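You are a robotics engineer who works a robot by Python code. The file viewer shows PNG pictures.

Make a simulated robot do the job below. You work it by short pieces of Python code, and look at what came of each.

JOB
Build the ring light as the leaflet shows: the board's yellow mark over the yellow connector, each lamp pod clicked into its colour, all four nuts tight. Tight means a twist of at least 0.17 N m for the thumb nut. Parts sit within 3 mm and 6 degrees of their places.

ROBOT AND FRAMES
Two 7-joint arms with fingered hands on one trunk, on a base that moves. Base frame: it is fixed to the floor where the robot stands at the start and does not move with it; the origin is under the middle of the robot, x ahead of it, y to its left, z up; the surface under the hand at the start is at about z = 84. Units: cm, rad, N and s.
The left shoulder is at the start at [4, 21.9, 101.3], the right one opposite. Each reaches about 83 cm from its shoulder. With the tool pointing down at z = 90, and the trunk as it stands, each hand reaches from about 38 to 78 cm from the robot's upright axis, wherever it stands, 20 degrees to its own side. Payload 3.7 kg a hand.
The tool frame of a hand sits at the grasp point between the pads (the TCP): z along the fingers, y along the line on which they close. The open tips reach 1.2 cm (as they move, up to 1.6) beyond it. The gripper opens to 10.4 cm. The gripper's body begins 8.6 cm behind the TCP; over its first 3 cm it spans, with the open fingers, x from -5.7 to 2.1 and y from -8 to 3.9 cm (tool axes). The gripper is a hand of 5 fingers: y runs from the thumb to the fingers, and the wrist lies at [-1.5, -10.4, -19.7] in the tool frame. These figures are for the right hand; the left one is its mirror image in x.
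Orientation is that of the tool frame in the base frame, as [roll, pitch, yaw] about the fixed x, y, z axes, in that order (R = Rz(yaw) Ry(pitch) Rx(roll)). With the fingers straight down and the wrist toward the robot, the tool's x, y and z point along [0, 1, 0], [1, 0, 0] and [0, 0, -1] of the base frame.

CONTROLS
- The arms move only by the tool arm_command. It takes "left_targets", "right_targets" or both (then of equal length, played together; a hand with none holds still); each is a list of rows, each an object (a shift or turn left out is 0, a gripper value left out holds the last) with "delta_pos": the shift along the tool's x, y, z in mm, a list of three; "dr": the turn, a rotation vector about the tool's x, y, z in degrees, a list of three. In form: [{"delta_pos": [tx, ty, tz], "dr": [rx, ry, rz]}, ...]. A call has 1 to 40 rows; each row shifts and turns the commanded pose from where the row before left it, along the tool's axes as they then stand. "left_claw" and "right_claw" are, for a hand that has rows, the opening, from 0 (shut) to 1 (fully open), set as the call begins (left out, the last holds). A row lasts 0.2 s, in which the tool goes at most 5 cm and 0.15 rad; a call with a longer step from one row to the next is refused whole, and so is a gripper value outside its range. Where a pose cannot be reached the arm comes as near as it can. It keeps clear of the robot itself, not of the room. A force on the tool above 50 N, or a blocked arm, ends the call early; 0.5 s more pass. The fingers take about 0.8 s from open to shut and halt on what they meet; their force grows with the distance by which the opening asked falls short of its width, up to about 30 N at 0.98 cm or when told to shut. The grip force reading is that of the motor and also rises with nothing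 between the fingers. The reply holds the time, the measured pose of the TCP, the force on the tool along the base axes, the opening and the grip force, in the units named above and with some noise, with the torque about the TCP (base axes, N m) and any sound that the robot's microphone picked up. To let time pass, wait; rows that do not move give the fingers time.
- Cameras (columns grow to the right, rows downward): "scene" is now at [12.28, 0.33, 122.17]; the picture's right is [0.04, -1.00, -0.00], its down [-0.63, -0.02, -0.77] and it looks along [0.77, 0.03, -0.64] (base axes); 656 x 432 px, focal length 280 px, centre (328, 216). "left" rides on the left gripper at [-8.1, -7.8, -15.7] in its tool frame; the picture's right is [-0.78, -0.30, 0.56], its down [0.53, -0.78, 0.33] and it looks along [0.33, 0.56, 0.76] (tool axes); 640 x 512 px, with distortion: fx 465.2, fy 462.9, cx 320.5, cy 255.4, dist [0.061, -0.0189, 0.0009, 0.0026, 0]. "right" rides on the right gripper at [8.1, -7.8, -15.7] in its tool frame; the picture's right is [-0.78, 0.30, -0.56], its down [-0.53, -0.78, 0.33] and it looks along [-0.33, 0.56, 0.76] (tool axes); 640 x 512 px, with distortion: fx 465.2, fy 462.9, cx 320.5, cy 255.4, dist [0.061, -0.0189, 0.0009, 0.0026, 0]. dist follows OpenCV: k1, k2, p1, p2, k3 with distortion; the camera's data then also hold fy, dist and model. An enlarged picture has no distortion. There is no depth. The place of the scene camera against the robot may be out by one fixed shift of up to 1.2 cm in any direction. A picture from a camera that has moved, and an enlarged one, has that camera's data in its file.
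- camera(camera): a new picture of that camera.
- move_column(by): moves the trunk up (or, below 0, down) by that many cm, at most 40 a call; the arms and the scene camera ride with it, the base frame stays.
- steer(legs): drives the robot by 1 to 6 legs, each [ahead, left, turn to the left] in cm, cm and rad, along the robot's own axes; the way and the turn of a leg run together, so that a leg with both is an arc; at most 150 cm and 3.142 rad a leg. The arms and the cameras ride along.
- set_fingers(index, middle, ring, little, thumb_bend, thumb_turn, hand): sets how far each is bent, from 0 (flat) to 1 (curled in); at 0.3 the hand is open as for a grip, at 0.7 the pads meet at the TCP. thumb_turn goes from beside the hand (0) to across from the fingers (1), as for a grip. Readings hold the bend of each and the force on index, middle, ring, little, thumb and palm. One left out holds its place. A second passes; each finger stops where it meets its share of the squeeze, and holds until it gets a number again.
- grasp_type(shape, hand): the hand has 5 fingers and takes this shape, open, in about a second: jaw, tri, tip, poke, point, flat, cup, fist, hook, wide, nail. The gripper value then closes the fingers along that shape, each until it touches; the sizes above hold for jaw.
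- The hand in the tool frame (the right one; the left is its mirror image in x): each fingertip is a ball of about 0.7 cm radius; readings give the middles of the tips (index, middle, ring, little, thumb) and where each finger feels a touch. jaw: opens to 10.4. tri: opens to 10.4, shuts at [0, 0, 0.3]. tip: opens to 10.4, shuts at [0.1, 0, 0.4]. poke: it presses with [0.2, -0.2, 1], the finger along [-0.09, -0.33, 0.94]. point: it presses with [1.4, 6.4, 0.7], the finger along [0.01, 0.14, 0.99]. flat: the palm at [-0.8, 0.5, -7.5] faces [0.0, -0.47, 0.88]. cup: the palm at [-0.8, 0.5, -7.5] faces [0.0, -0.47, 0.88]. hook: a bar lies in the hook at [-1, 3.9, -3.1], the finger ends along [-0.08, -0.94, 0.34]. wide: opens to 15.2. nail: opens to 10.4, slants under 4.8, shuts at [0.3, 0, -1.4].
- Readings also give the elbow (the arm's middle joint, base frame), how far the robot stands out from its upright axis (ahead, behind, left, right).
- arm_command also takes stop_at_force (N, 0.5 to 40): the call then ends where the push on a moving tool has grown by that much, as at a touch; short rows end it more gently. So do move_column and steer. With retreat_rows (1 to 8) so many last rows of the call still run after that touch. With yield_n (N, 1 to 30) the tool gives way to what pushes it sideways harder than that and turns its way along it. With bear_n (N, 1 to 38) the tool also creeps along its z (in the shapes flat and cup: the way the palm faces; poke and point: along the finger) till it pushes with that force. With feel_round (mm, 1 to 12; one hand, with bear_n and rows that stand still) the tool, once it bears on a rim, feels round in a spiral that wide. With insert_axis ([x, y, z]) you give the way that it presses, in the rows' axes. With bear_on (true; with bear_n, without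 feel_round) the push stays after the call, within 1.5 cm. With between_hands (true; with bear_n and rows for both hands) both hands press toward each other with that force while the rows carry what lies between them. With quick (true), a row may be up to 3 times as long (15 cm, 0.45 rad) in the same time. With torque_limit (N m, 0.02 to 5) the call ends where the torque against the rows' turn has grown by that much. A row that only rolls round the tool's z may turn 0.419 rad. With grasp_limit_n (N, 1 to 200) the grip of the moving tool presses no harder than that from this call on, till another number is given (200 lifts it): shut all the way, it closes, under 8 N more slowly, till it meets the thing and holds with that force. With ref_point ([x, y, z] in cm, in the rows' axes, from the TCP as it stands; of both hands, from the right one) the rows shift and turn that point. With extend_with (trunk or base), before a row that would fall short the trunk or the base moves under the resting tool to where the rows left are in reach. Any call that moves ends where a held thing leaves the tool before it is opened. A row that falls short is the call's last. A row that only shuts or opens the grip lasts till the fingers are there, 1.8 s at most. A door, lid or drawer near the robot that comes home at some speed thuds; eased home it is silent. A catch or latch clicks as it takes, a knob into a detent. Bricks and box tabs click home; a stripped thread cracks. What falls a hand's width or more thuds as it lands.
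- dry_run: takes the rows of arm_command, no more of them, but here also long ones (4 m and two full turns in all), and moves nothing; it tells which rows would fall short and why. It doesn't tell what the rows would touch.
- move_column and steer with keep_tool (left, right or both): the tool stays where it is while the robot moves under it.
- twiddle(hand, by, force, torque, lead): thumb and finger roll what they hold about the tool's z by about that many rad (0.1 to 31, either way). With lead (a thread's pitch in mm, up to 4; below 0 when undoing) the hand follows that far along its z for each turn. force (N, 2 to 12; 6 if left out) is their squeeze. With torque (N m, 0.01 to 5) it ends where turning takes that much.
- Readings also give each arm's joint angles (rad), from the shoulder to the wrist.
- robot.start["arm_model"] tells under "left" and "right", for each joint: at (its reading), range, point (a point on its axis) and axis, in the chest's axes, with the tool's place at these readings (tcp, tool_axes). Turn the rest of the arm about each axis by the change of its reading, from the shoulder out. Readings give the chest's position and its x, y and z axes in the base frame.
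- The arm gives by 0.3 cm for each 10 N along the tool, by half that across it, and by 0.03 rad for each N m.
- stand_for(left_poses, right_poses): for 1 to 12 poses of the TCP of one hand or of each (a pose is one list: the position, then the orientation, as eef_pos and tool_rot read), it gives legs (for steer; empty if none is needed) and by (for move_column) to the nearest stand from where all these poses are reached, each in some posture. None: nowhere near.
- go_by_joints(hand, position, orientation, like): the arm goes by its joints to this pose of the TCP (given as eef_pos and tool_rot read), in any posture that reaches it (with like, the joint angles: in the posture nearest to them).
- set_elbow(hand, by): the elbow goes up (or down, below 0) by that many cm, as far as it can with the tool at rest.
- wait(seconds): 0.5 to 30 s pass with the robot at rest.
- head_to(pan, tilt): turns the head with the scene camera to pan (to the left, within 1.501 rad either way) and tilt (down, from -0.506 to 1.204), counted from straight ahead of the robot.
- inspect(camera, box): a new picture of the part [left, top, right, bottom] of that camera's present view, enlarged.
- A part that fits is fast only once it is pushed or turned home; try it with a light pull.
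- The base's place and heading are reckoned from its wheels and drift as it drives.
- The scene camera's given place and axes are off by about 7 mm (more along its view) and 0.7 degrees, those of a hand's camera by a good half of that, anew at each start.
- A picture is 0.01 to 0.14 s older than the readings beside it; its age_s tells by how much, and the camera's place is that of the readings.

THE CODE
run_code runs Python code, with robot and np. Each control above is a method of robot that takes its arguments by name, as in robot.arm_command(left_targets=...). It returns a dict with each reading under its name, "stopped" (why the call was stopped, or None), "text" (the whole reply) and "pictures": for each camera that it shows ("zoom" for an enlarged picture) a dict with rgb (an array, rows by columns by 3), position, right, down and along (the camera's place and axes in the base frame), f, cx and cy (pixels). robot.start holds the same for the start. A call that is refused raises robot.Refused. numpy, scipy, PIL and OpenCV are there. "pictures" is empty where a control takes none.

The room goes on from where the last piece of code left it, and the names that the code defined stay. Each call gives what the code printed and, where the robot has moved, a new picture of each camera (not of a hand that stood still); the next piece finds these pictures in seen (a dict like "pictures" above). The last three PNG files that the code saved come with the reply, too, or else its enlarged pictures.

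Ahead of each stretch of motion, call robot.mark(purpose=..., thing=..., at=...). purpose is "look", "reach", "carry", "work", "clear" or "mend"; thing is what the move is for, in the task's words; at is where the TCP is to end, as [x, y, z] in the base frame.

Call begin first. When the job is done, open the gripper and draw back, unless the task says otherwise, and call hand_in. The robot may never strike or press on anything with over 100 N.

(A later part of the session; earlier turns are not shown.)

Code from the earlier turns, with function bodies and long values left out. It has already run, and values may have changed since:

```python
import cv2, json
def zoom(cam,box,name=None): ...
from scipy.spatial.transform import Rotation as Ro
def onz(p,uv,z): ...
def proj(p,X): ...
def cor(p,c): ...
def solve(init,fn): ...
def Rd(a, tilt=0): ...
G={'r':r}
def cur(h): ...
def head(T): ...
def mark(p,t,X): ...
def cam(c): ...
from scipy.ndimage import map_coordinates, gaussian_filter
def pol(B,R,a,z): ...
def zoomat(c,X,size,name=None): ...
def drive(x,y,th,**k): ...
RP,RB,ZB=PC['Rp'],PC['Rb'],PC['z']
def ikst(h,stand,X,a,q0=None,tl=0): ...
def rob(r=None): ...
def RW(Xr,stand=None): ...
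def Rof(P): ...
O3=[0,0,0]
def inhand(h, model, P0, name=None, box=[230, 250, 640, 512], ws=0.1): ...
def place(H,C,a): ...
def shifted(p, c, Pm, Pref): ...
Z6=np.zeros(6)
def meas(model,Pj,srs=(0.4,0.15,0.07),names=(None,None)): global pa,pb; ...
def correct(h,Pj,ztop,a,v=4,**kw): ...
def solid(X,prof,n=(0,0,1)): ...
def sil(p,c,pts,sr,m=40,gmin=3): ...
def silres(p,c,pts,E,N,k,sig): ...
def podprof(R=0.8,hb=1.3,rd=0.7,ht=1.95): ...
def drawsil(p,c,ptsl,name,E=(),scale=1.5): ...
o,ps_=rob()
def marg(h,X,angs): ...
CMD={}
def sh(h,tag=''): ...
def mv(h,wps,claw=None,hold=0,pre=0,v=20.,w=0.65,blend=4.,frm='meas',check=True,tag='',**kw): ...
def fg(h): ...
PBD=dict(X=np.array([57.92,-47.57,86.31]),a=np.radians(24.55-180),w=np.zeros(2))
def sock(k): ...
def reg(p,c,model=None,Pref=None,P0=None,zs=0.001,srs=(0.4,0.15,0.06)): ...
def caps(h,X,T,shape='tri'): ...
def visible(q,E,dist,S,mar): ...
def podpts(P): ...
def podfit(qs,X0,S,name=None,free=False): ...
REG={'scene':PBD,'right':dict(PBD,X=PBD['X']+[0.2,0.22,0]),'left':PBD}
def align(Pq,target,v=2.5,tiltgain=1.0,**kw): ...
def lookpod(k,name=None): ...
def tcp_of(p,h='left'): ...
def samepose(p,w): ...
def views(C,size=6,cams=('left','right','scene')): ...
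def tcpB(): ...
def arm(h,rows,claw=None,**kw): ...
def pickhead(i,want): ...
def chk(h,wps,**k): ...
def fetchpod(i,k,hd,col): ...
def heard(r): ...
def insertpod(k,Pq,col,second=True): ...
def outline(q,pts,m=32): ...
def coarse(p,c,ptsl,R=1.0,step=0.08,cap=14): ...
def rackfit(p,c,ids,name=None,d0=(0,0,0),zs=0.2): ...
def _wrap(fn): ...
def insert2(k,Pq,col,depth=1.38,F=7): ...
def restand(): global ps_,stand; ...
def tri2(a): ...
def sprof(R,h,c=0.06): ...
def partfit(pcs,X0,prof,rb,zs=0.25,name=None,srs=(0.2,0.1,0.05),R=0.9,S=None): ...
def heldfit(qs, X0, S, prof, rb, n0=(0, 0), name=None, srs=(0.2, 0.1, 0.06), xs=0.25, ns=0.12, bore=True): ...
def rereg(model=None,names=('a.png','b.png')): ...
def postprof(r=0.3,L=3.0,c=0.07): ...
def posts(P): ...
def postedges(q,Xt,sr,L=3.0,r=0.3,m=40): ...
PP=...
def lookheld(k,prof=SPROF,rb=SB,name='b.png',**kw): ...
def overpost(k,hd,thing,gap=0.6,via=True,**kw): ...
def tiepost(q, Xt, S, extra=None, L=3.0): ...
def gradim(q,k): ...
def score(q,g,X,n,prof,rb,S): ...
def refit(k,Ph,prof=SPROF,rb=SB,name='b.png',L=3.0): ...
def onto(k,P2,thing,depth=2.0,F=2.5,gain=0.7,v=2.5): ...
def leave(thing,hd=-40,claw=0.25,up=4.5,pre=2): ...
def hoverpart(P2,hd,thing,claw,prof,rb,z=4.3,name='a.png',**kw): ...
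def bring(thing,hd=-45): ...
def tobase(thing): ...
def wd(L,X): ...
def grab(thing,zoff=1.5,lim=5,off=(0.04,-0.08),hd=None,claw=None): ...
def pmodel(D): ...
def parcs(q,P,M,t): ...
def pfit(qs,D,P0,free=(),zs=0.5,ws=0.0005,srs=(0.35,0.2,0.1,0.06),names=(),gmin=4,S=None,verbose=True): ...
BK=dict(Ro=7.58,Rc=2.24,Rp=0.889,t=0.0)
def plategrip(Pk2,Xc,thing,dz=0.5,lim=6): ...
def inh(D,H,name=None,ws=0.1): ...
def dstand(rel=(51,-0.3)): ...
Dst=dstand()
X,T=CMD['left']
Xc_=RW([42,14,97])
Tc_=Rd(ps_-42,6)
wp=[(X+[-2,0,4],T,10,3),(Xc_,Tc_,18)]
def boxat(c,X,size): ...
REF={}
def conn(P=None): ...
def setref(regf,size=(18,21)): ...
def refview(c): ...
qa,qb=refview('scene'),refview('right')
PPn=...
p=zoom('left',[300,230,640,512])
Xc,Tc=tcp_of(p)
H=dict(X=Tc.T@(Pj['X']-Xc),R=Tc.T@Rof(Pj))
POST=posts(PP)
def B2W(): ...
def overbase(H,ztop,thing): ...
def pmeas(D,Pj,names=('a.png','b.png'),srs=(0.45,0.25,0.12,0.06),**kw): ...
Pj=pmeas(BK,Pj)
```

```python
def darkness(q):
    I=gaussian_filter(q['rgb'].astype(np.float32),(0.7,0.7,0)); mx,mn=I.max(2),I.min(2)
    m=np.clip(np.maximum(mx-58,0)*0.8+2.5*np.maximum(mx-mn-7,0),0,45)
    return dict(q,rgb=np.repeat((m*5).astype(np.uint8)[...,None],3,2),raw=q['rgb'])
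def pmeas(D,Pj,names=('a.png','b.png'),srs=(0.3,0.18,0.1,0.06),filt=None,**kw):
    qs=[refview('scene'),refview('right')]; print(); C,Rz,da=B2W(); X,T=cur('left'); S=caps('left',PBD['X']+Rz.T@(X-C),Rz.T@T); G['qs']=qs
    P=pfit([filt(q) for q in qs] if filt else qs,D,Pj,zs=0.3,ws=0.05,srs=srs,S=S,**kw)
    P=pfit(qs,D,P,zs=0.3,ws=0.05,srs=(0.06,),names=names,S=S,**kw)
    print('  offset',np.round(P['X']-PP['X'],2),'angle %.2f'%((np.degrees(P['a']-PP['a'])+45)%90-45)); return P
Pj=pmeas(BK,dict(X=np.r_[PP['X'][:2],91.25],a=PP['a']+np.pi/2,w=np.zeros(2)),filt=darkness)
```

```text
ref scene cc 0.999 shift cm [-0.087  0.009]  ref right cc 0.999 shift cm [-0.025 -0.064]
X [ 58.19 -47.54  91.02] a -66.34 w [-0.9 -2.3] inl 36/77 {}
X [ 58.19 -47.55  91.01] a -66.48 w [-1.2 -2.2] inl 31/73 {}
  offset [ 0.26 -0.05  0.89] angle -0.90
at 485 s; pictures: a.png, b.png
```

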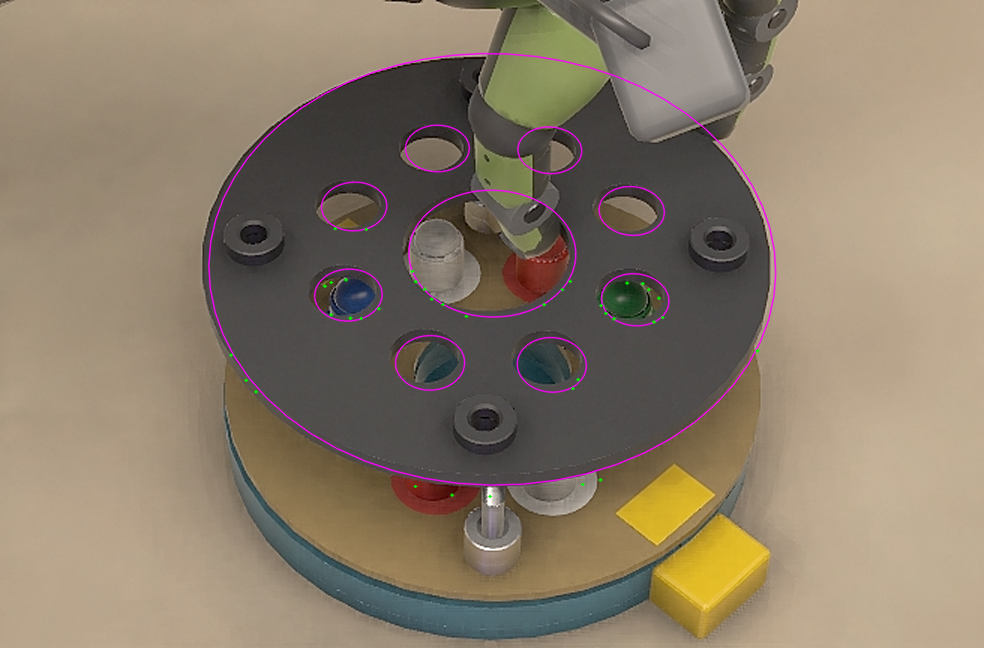

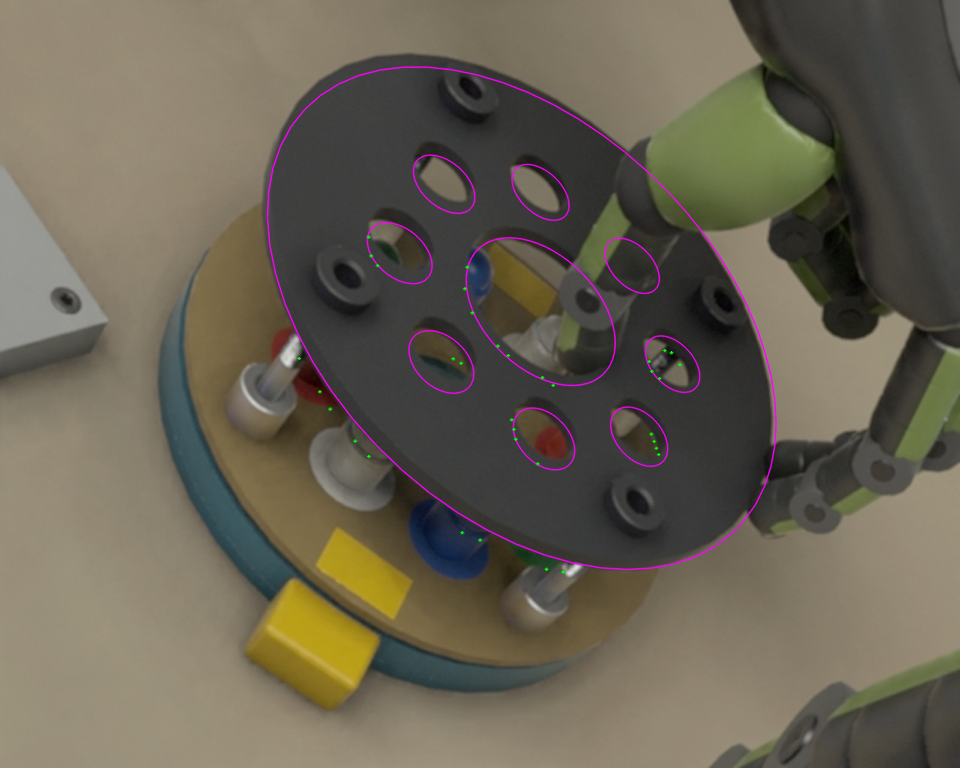

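```python
print(REF['scene']['q'].keys())
KEEP=('rgb','position','right','down','along','f','cx','cy','fy','dist','model','age_s')
for c in REF: REF[c]['q']={k:v for k,v in REF[c]['q'].items() if k in KEEP}
_dk=darkness
def darkness(q): return _dk({k:v for k,v in q.items() if k in KEEP})
Pj=pmeas(BK,dict(X=np.r_[PP['X'][:2],91.25],a=PP['a']+np.pi/2,w=np.zeros(2)),filt=darkness)
```

```text
dict_keys(['position', 'right', 'down', 'along', 'f', 'cx', 'cy', 'age_s', 'rgb', '_f'])
  ref scene cc 0.999 shift cm [-0.087  0.01 ]  ref right cc 0.999 shift cm [-0.024 -0.065]
X [ 58.02 -47.45  91.19] a -64.88 w [-1.1  1. ] inl 237/355 {}
X [ 58.03 -47.44  91.2 ] a -65.05 w [-1.3  0.9] inl 316/366 {}
  offset [0.1  0.06 1.07] angle 0.54
at 487 s; pictures: a.png, b.png
```

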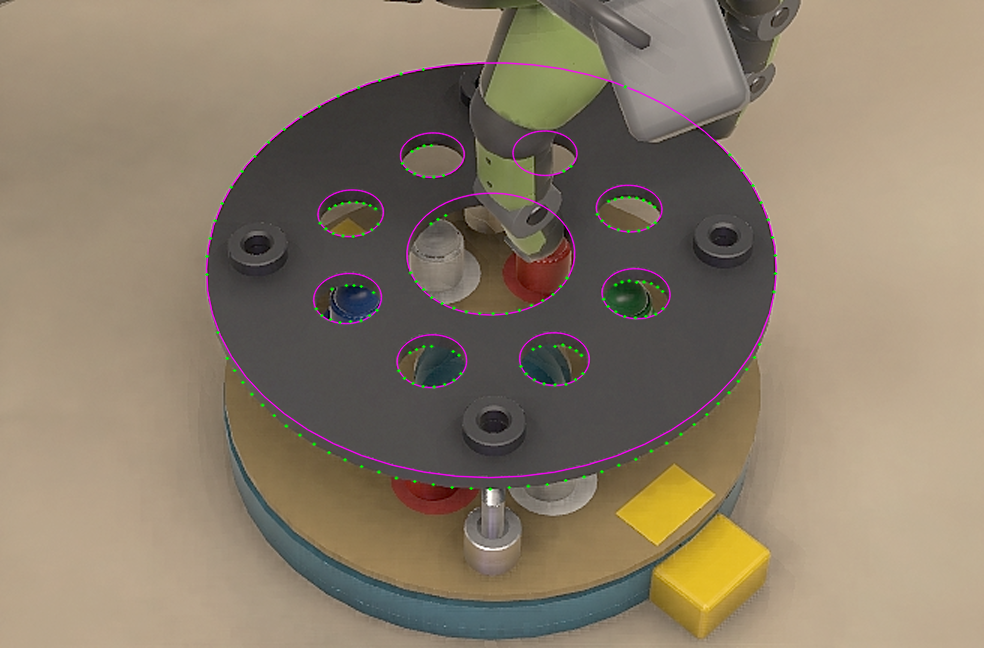

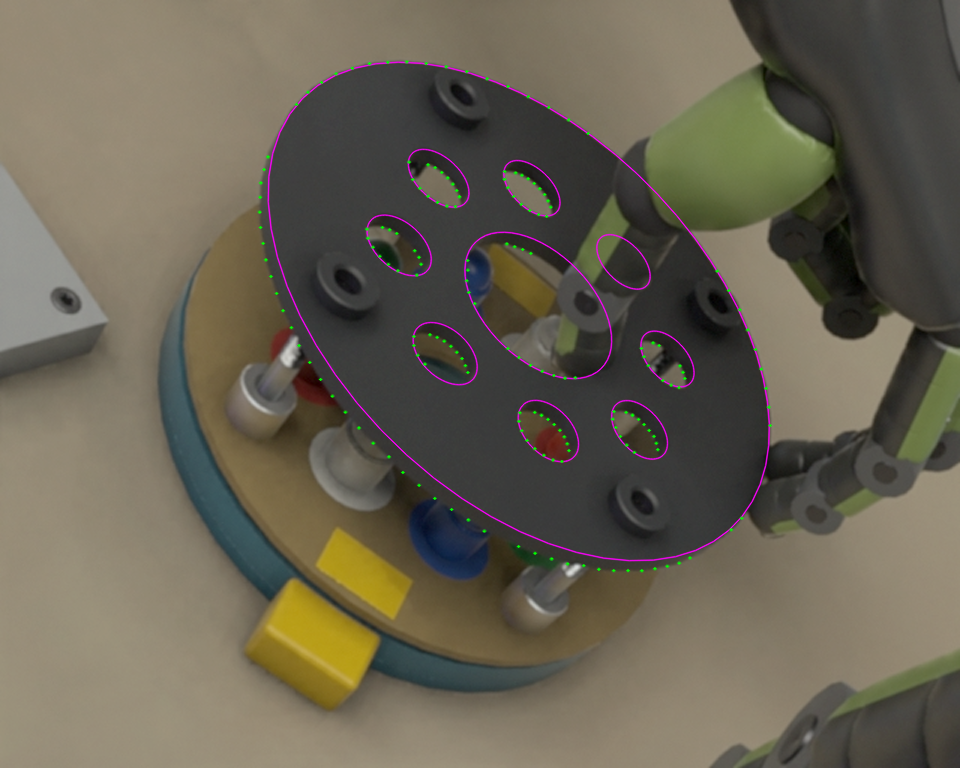

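```python
import time
def pquick(D,Pj,srs=(0.2,0.08)):
    t0=time.time(); qs=[refview('scene'),refview('right')]; print(); G['qs']=qs; C,Rz,da=B2W(); X,T=cur('left'); S=caps('left',PBD['X']+Rz.T@(X-C),Rz.T@T)
    P=pfit([D['filt'](q) for q in qs] if 'filt' in D else qs,D,Pj,zs=0.3,ws=0.05,srs=srs[:1],S=S,verbose=False)
    P=pfit(qs,D,P,zs=0.3,ws=0.05,srs=srs[1:],S=S)
    print('  offset',np.round(P['X']-PP['X'],2),'angle %.2f'%((np.degrees(P['a']-PP['a'])+45)%90-45),'cpu %.1f'%(time.time()-t0)); return P
def plower(Pj,thing,ztops,vs,F=3):
    X,T=CMD['left']; C,Rz,da=B2W(); a=PP['a']+np.pi/2; Rn=Rz@Ro.from_euler('z',a).as_matrix()@Rof(Pj).T@Rz.T
    Xm=cur('left')[0]; Cw=C+Rz@(Pj['X']-PBD['X']); wp=[]
    for z,v in zip(ztops,vs): wp.append((X-Xm+Cw+Rz@(np.r_[PP['X'][:2],z]-Pj['X'])+Rn@(Xm-Cw),Rn@T,v,0.05))
    mark('carry',thing,wp[-1][0]); r=mv('left',wp,frm='cmd',check=False,w=0.25,stop_at_force=F,tag='lower'); fg('left')
    return dict(X=np.r_[PP['X'][:2],ztops[-1]+cur('left')[0][2]-wp[-1][0][2]],a=a,w=np.zeros(2)),r
BK['filt']=darkness
Pj=pquick(BK,Pj)
Pj,r=plower(Pj,'black ring',(90.8,89.6),(2.0,1.5))
Pj=pmeas(BK,Pj,filt=darkness,srs=(0.25,0.12))
```

```text
ref scene cc 0.999 shift cm [-0.086  0.01 ]  ref right cc 0.999 shift cm [-0.025 -0.064]
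X [ 58.13 -47.37  91.22] a -66.06 w [-1.3  1.2] inl 318/368 {}
  offset [0.21 0.14 1.1 ] angle -0.48 cpu 7.3
lower t 490.8 [ 60.95 -51.05  89.82] hd -64.5 tilt [ 6.  -2.2] F [-0.2, -0.4, -1.2] gap 4.82 ff [2.2, 2.0, 4.3] m-c [ 0.05  0.06 -0.05]  
   tips [[-0.91, 3.14, 0.39], [0.94, 3.1, 0.39], [0.0, -3.31, 0.28]] touch [[-0.86, 2.49, 0.49], [0.88, 2.6, 0.66], [-0.03, -2.7, 0.31]]
  ref scene cc 0.998 shift cm [-0.081  0.013]  ref right cc 0.996 shift cm [-0.031 -0.052]
X [ 57.96 -47.47  89.62] a -65.64 w [-0.1  0.6] inl 201/317 {}
X [ 57.96 -47.47  89.62] a -65.62 w [-0.2  0.3] inl 280/333 {}
  offset [ 0.03  0.04 -0.51] angle -0.04
at 491 s; pictures: scene, left, a.png, b.png
```

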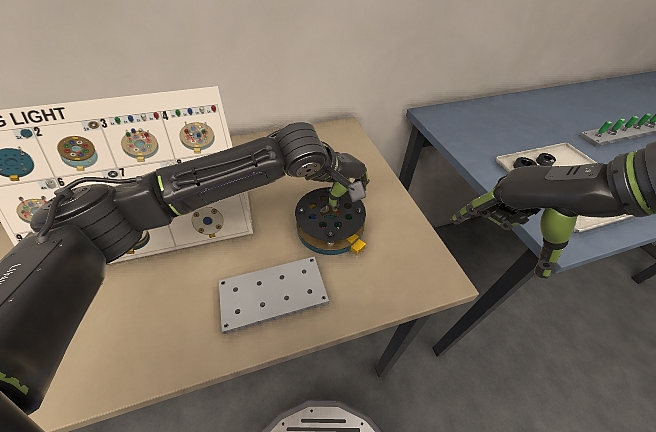

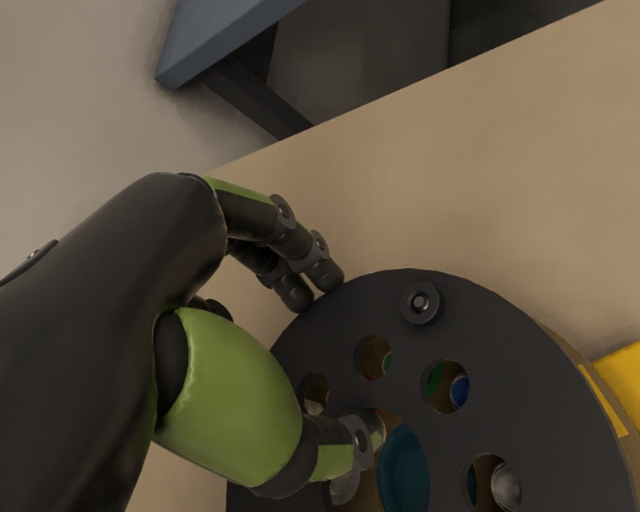

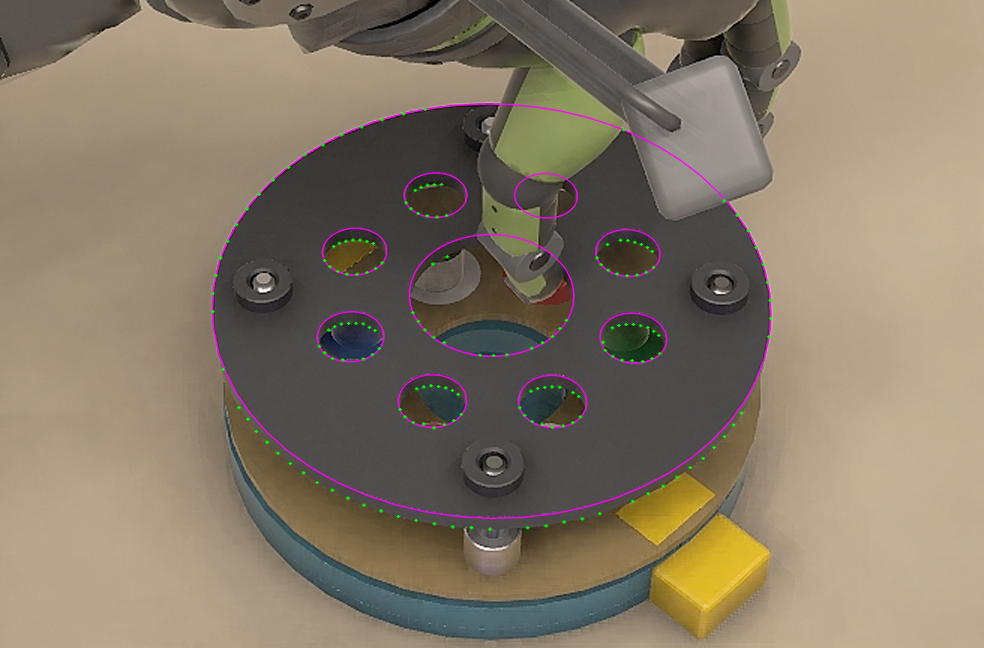

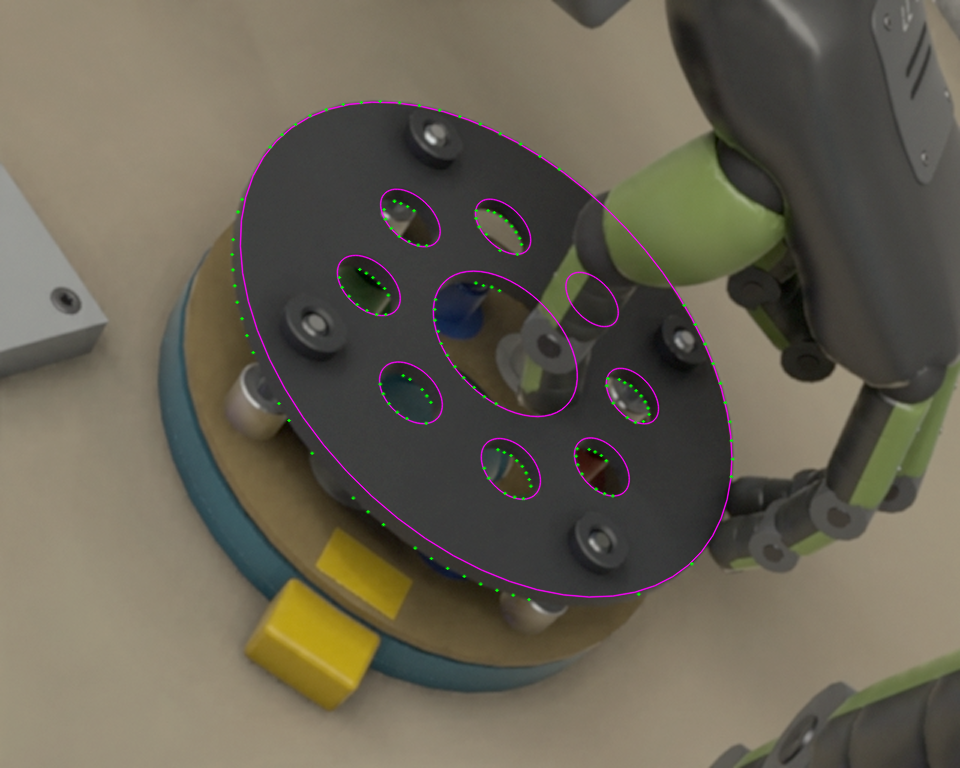

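```python
X,T=CMD['left']; dz=Pj['X'][2]-87.92; mark('carry','black ring',X-[0,0,dz])
r=mv('left',[(X-[0,0,dz],T,2.0)],frm='cmd',check=False,stop_at_force=3.5,tag='seat'); fg('left')
Pj=dict(Pj,X=Pj['X']+[0,0,CMD['left'][0][2]-X[2]]); Pj=pmeas(BK,Pj,filt=darkness,srs=(0.2,0.1))
```

```text
seat t 492.4 [ 60.85 -51.19  88.15] hd -64.4 tilt [ 5.9 -2.1] F [-0.9, 1.3, 1.0] gap 4.84 ff [2.4, 2.4, 4.5] m-c [-0.04 -0.06 -0.02]  
   tips [[-0.91, 3.14, 0.39], [0.94, 3.1, 0.39], [0.0, -3.31, 0.28]] touch [[-0.9, 2.65, 0.42], [0.85, 2.59, 0.49], [-0.01, -2.62, 0.29]]
  ref scene cc 0.986 shift cm [-0.085  0.01 ]  ref right cc 0.990 shift cm [-0.03  -0.031]
X [ 57.88 -47.52  87.98] a -65.57 w [ 0.2 -0.4] inl 184/301 {}
X [ 57.87 -47.51  88.  ] a -65.62 w [ 0.  -0.3] inl 203/304 {}
  offset [-0.05 -0.   -2.13] angle -0.04
at 492 s; pictures: scene, left, a.png, b.png
```

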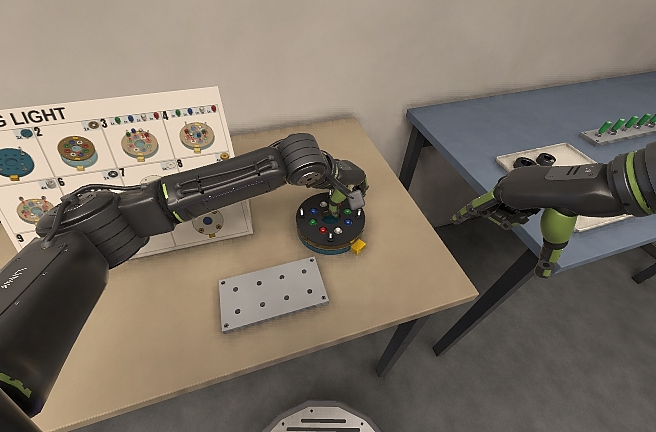

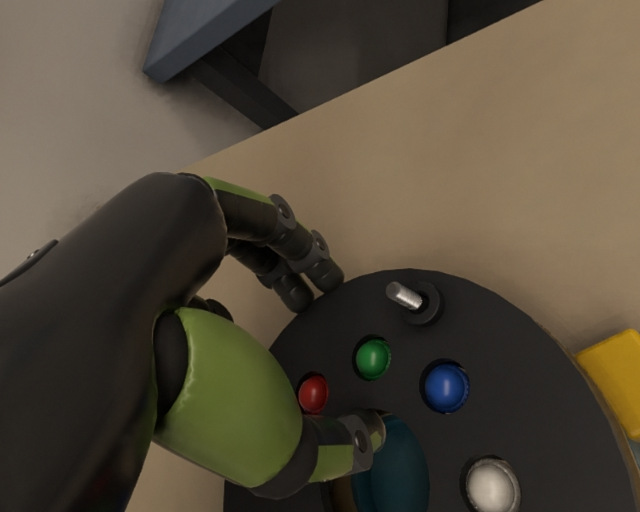

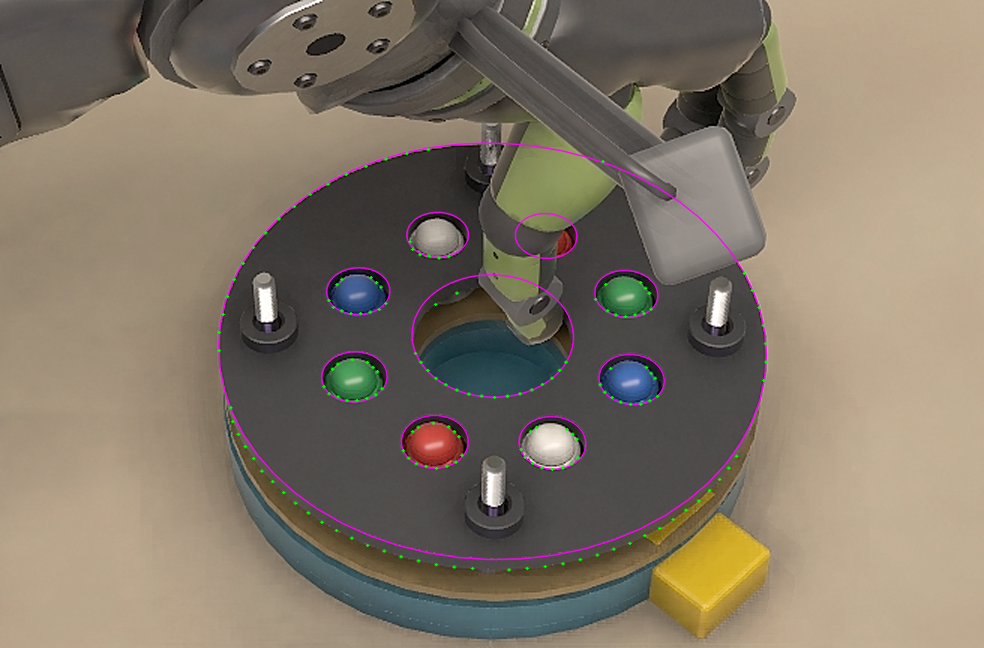

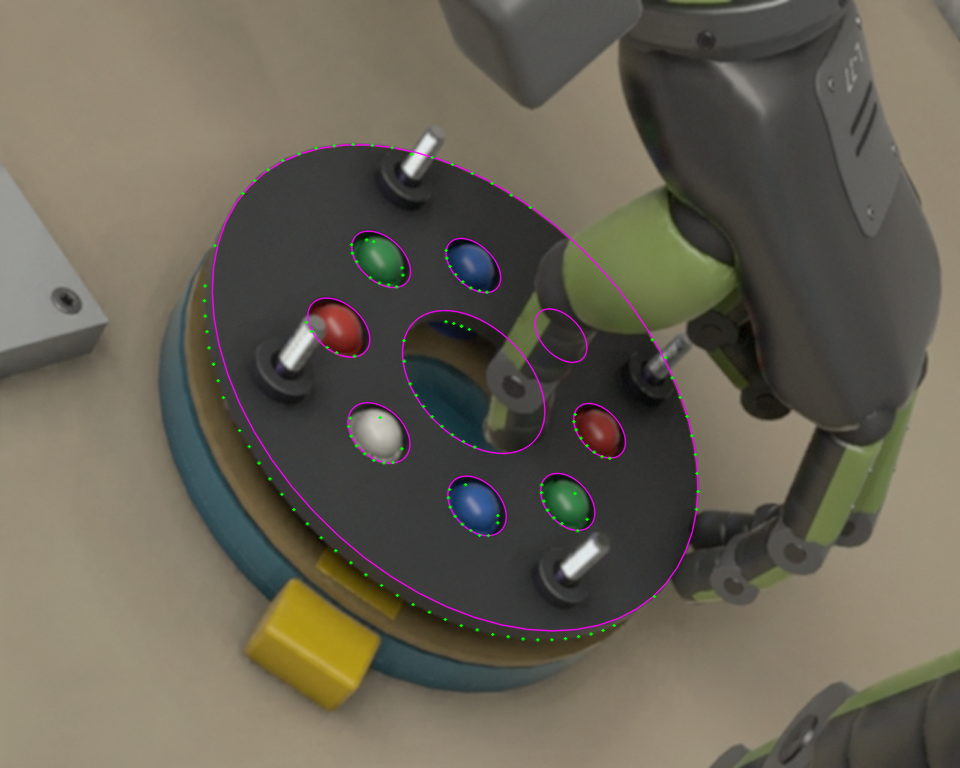

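```python
leave('black ring',hd=-5,claw=0.56,up=5,pre=2)
Pk=pmeas(BK,Pj,filt=darkness,srs=(0.1,0.06),names=('c.png',None)); PK=dict(Pk)
for st in [(5,0,-13,114.5),(6,-5,-15,114.5),(4,4,-15,114.5)]:
    print(st,[(round(o[1],2),round(o[2],2)) for o in [ikst('left',st,np.r_[55.5,23,z],-3,tl=6) for z in (85.5,90)]])
Wst=(5,2,-14)
mark('reach','white ring',RW([43,15,99],Wst)); drive(*Wst); restand()
pS=zoomat('scene',np.array([50.6,23,85.6]),20,'a.png')
```

```text
up t 496.3 [ 56.66 -28.63  98.97] hd -24.9 tilt [ 0.3 -0.1] F [-0.3, 0.1, -0.1] gap 5.76 ff [0.0, 0.0, 0.0] m-c [-0.04  0.07 -0.02]  
  ref scene cc 0.989 shift cm [ 0.001 -0.066]  ref right cc 0.989 shift cm [-0.035 -0.016]
X [ 57.89 -47.51  87.94] a -65.42 w [ 0.3 -0.1] inl 202/337 {}
X [ 57.88 -47.5   87.97] a -65.40 w [ 0.1 -0.3] inl 243/358 {}
  offset [-0.05  0.01 -2.15] angle 0.18
(5, 0, -13, 114.5) [(np.float64(0.0), np.float64(0.32)), (np.float64(0.0), np.float64(0.28))]
(6, -5, -15, 114.5) [(np.float64(0.0), np.float64(0.31)), (np.float64(0.0), np.float64(0.27))]
(4, 4, -15, 114.5) [(np.float64(0.0), np.float64(0.32)), (np.float64(0.0), np.float64(0.28))]
drive [5.38, 2.04, -0.243] dt 2.3 None
at 499 s; pictures: scene, right, left, c.png, a.png
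```

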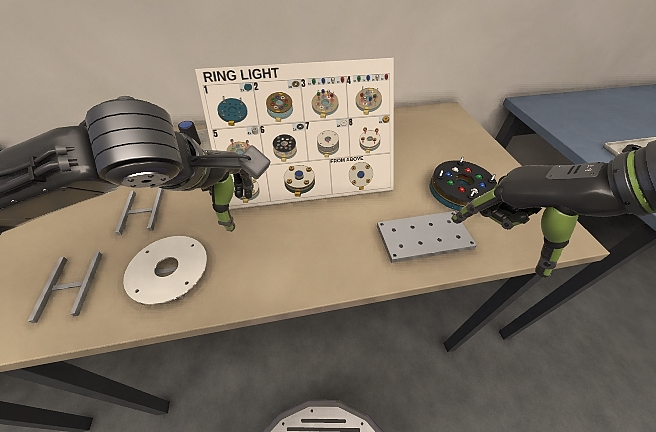

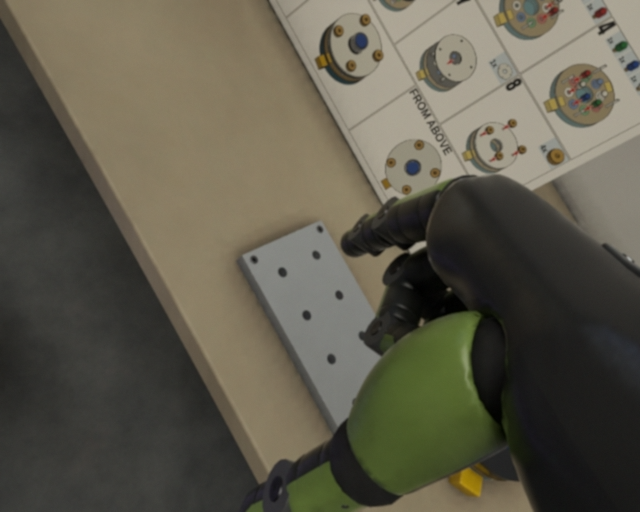

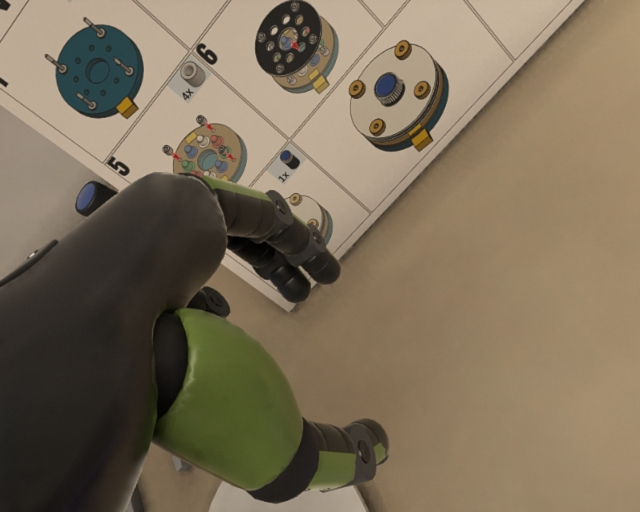

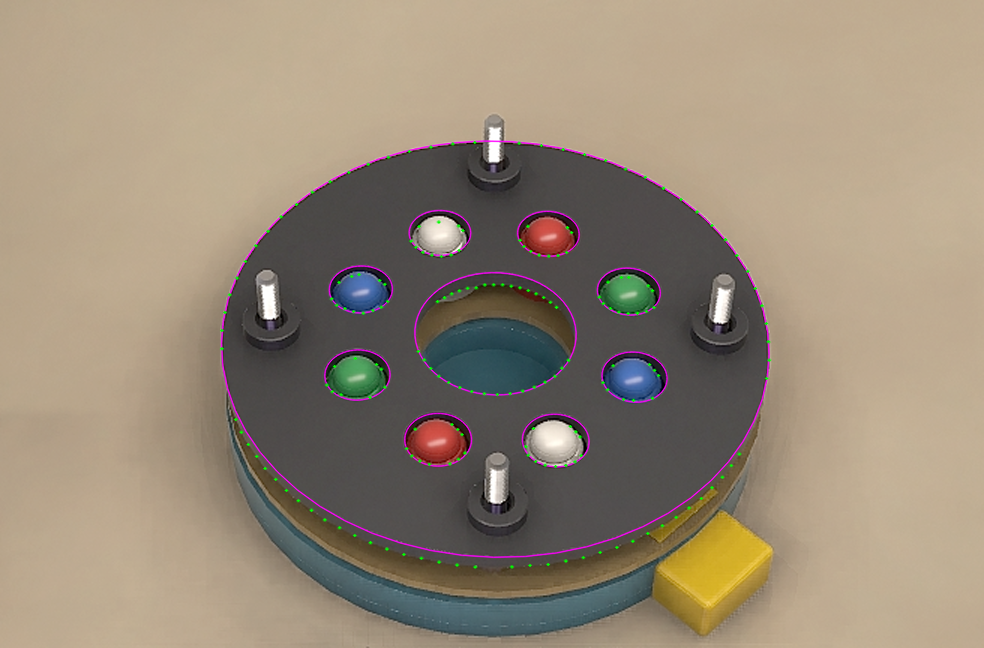

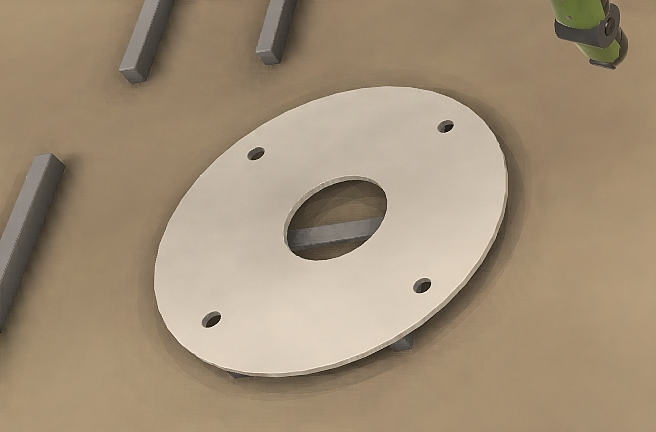

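```python
WH=dict(Ro=7.58,Rc=2.24,rh=0.353,t=0.28)
qS=cor(pS,'scene'); B=np.array([onz(qS,u,85.55) for u in ((446,127),(256,154),(211,319),(422,286))]); C0=B.mean(0)
ang=np.mean([((np.degrees(np.arctan2(*(b-C0)[1::-1])))%90)-45 for b in B]); print(C0,ang,np.linalg.norm(B-C0,axis=1))
Pw=pfit([qS],WH,dict(X=C0,a=np.radians(ang)),zs=0.1,free=('t','rh'),srs=(0.15,0.08,0.05),names=('b.png',))
hb=np.degrees(Pw['a']); Tg=Rd(hb,6.0); Xh=np.r_[Pw['X'][:2],88.9]+Rd(hb)@[0,4.9,0]
mark('reach','white ring',Xh)
wp=[(Xh+[-1,-1,5],Tg,20,3),(Xh,Tg,10)]; print(chk('left',wp))
mv('left',wp,claw=0.58,frm='cmd',tag='hover',grasp_limit_n=200); fg('left')
p=zoom('left',[300,230,640,512]); Xc,Tc=tcp_of(p); qL=cor(p,'left')
Pw2=pfit([qL],WH,dict(X=Pw['X'],a=Pw['a']),zs=0.2,names=('a.png',),S=caps('left',Xc,Tc))
print(Tc.T@(Pw2['X']-Xc))
```

```text
[50.615 22.786 85.55 ] -2.225316973032303 [6.201 6.21  6.192 6.217]
X [50.59 22.76 85.6 ] a -2.00 w [ 0. -0.] inl 166/167 {'t': 0.35, 'rh': 0.375}
[39.8 27.7 13.  22.5]
hover t 502.0 [55.34 22.65 88.96] hd -2.0 tilt [ 6.  -0.6] F [0.3, -0.1, 0.2] gap 5.96 ff [0.0, 0.1, 0.0] m-c [-0.1   0.05  0.04]  
   tips [[-0.92, 3.71, 0.37], [0.83, 3.7, 0.42], [-0.03, -3.83, 0.25]] touch None
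X [50.88 22.73 85.57] a -1.91 w [-0.  0.] inl 54/58 {}
[-0.078 -4.797  2.922]
at 502 s; pictures: scene, left, b.png, a.png
```

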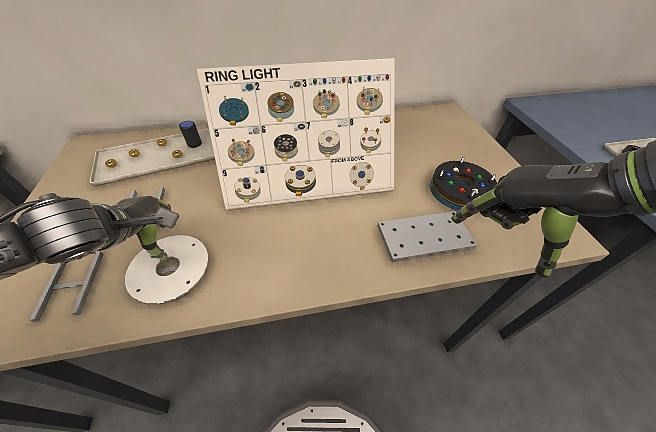

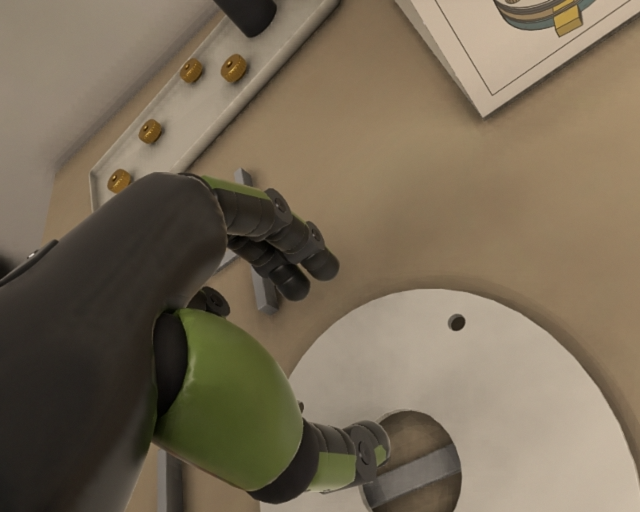

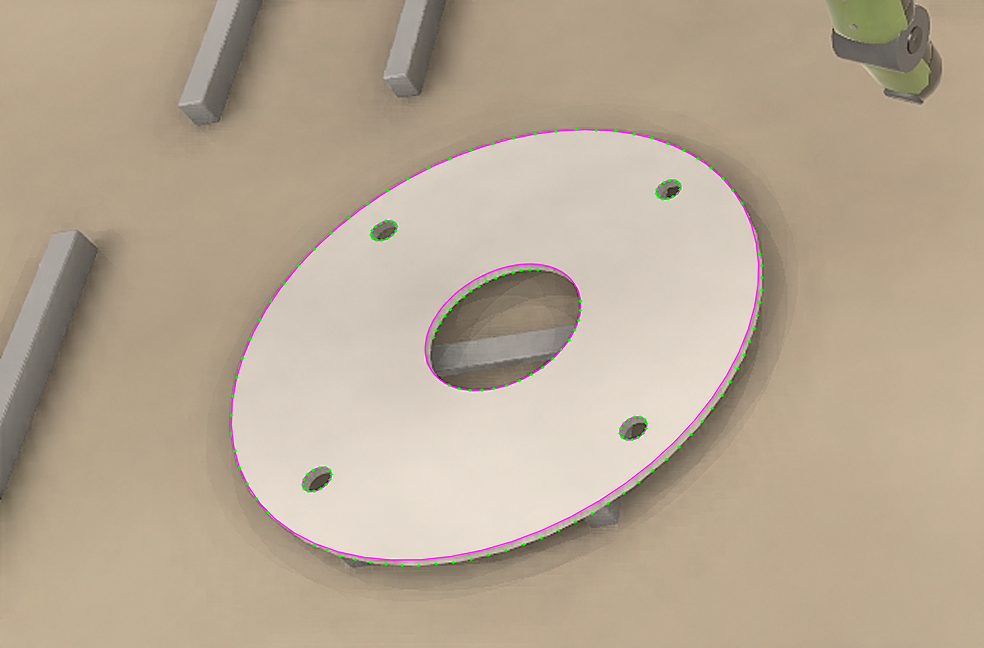

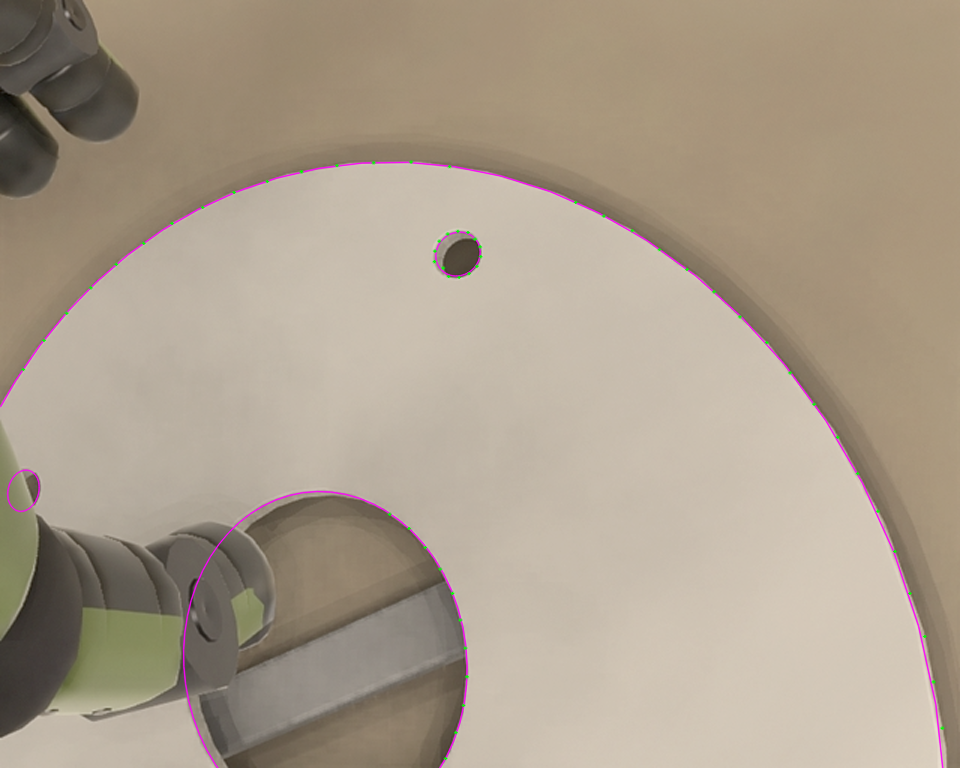

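```python
WH['t']=0.32; WH['rh']=0.36
X0=CMD['left'][0].copy()
ok=plategrip(Pw2,Xc,'white ring',dz=0.46,lim=5)
X,T=CMD['left']; H=dict(X=T.T@(Pw2['X']-(Xc+X-X0)),R=T.T@Rof(Pw2))
if ok:
    mark('carry','white ring',X+[0,0,2.5]); mv('left',[(X+[0,0,2.5],T,3.5)],frm='cmd',check=False,tag='lift'); fg('left'); H=inh(WH,H,'a.png',ws=0.06)
zoomat('scene',Pw['X']+[0,0,1.5],20,'b.png')
```

```text
[ 0.335 -0.104 -3.237]
down t 503.4 [55.68 22.6  85.56] hd -2.0 tilt [ 6.  -0.6] F [-0.4, 0.1, -0.2] gap 5.85 ff [0.0, 0.1, 0.0] m-c [-0.07  0.07 -0.08]  
   tips [[-0.88, 3.63, 0.37], [0.89, 3.63, 0.39], [-0.05, -3.69, 0.3]] touch None
grip t 504.9 [55.69 22.61 85.56] hd -2.0 tilt [ 6.  -0.6] F [0.1, -0.1, -0.4] gap 4.78 ff [2.2, 2.3, 4.5] m-c [-0.04  0.06 -0.06]  
   tips [[-0.85, 3.07, 0.42], [0.92, 3.07, 0.41], [-0.01, -3.3, 0.31]] touch [[-0.8, 2.43, 0.34], [0.85, 2.52, 0.28], [0.02, -2.78, -0.01]]
lift t 506.1 [55.8  22.61 88.27] hd -2.0 tilt [ 6.1 -0.6] F [-0.5, -0.6, -0.5] gap 4.76 ff [2.5, 2.4, 5.1] m-c [0.05 0.04 0.11]  
   tips [[-0.85, 3.07, 0.42], [0.92, 3.07, 0.41], [-0.01, -3.3, 0.31]] touch [[-0.8, 2.52, 0.41], [0.8, 2.47, 0.32], [-0.04, -2.73, 0.04]]
X [50.63 22.81 88.22] a -3.95 w [-1.   0.2] inl 34/40 {}
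  in tool [-0.01 -5.07 -0.4 ] normal [0.8 6.1]
at 508 s; pictures: scene, left, a.png, b.png
```

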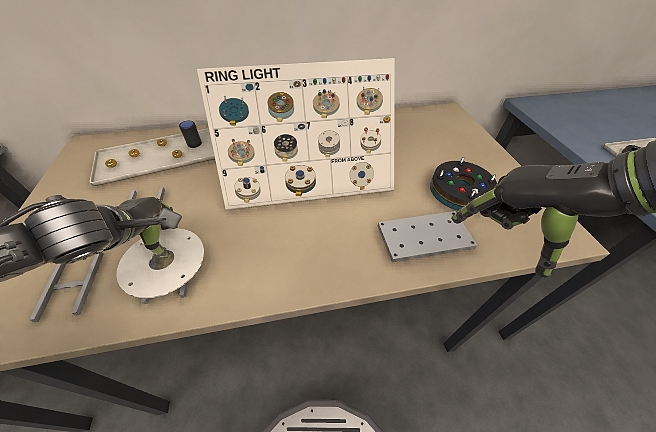

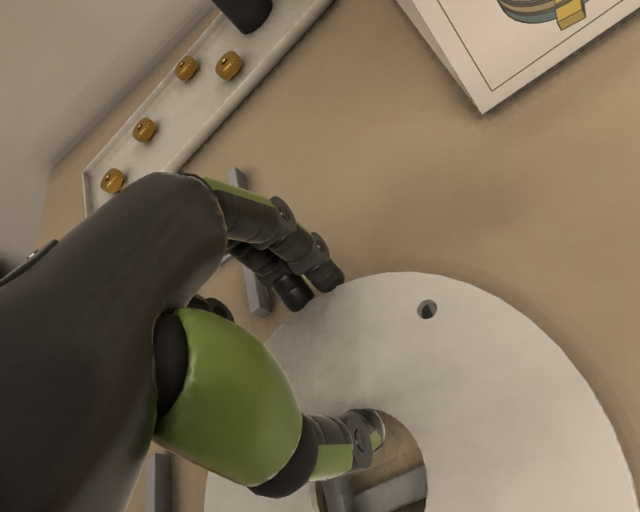

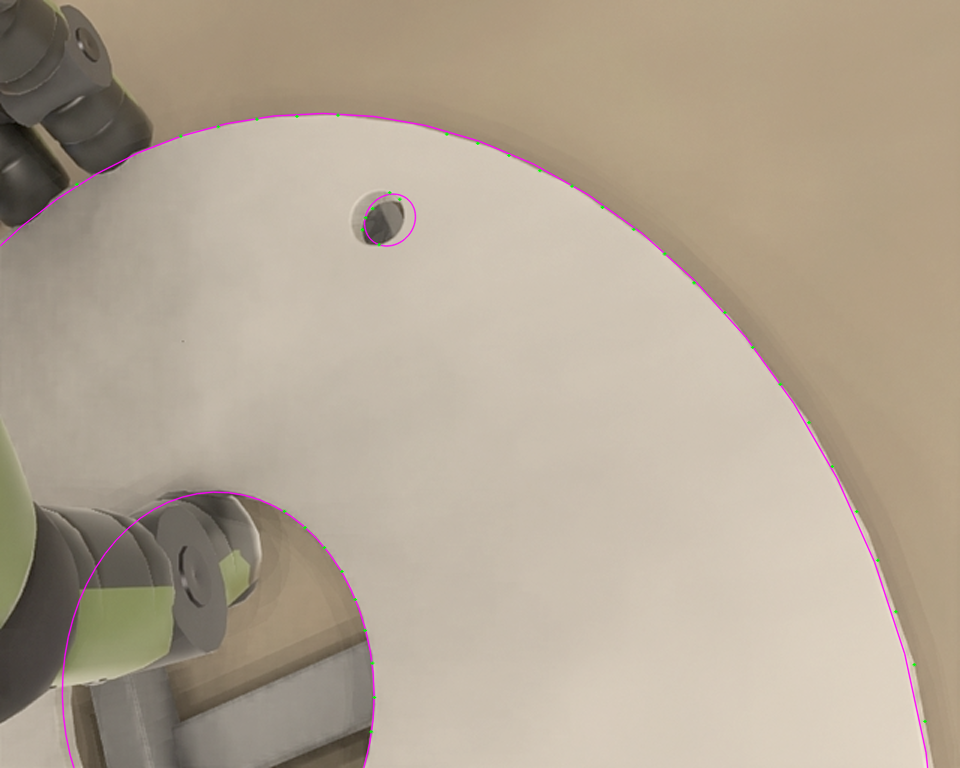

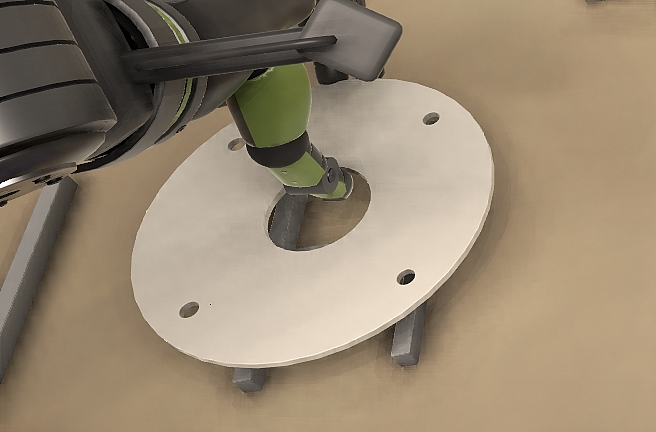

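```python
def pmodel(D):
    M=[(np.zeros(3),D['Ro'],'outer',D.get('mo',40)),(np.zeros(3),D['Rc'],'hole',16)]
    if D.get('Rp',0)>0: M+=[(pol(O3,RP,22.5+45*k,0),D['Rp'],'hole',8) for k in range(8)]
    if D.get('rh',0)>0: M+=[(pol(O3,6.205,45+90*k,0),D['rh'],'hole',8) for k in range(4)]
    return M
def regposts(q,Pm,L=1.4,srs=(0.12,0.06),use=range(4)):
    # Pm: pose of the board frame in this view; refined on the posts' tops
    def pp(P):
        Rz=Ro.from_euler('z',P['a']-PBD['a']).as_matrix(); return [np.r_[P['X'],PBD['X'][2]]+Rz@(x-PBD['X']) for x in POST]
    P=dict(X=Pm['X'][:2].copy(),a=Pm['a'])
    for sr in srs:
        ob=[(j,*postedges(q,Xt,sr,L=L,r=0.285)) for j,Xt in enumerate(pp(P)) if j in use]
        P,sd,s=solve(P,lambda P:[silres(q,Z6,solid(pp(P)[j],postprof(0.285,L)),E,N,k,0.025) for j,E,N,k in ob if len(E)]+[(P['X']-Pm['X'][:2])/0.05,[(P['a']-Pm['a'])/0.008]])
    print('  posts',np.round(P['X']-Pm['X'][:2],2),round(np.degrees(P['a']-Pm['a']),2),'inl %d/%d'%((np.abs(s.fun)<1.3).sum(),len(s.fun)))
    return dict(X=np.r_[P['X'],PBD['X'][2]],a=P['a'],w=np.zeros(2))
def regplate(w,c,D,Pref,name=None,**kw):
    q=cor(w,c); da=REG[c]['a']-PBD['a']; P0=dict(X=Pref['X']+(REG[c]['X']-PBD['X'])*[1,1,0],a=Pref['a']+da,w=np.zeros(2))
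    P=pfit([D['filt'](q)] if 'filt' in D else [q],D,P0,zs=0.001,srs=(0.7,0.35,0.15),verbose=False); P=pfit([q],D,P,zs=0.001,srs=(0.07,),names=(name,))
    return regposts(q,dict(X=PBD['X']+(P['X']-Pref['X'])*[1,1,0],a=PBD['a']+P['a']-Pref['a']),**kw)
PK['w']=np.zeros(2)
X,T=CMD['left']; Rw=T@H['R']; n=Rw[:,2]; H['R']=T.T@Rof(dict(a=Pw2['a'],w=np.cross([0,0,1],n)[:2]))
Dst=dstand((51,0.3)); Xc_=RW([42,14,97]); Tc_=Rd(ps_-42,6)
mark('carry','white ring',RW([42,14,97],Dst))
wp=[(X+[0,-1,4],T,10,3),(Xc_,Tc_,18)]; print(chk('left',wp))
mv('left',wp,frm='cmd',tag='carry'); fg('left')
drive(*Dst); restand(); fg('left'); H=inh(WH,H,'c.png',ws=0.06)
setref(lambda w,c:regplate(w,c,BK,PK,{'scene':'a.png','right':'b.png'}[c]))
```

```text
[42.6 27.5 11.6 22.3]
carry t 511.3 [49.43  5.62 96.93] hd -56.0 tilt [ 3.6 -4.5] F [-0.2, -0.2, -1.4] gap 4.76 ff [2.4, 2.5, 5.0] m-c [-0.05  0.05 -0.05]  
   tips [[-0.85, 3.07, 0.42], [0.92, 3.07, 0.41], [-0.01, -3.3, 0.31]] touch [[-0.81, 2.43, 0.32], [0.79, 2.54, 0.27], [-0.05, -2.86, 0.02]]
drive [10.48, -28.96, -0.365] dt 2.7 None
   tips [[-0.85, 3.07, 0.42], [0.92, 3.07, 0.41], [-0.06, -3.26, 0.25]] touch [[-0.83, 2.56, 0.34], [0.86, 2.45, 0.36], [-0.11, -2.82, 0.07]]
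X [ 52.08 -26.61  96.61] a -62.41 w [-1.   1.4] inl 46/50 {}
  in tool [-0.05 -5.08 -0.31] normal [2.  5.4]
X [ 58.31 -46.48  87.97] a -64.21 w [0. 0.] inl 149/195 {}
  posts [0.03 0.02] 0.21 inl 77/90
X [ 58.23 -46.48  87.97] a -64.36 w [-0.   0.1] inl 115/171 {}
  posts [0.08 0.02] 0.39 inl 98/122
at 517 s; pictures: scene, right, left, c.png, a.png, b.png
```

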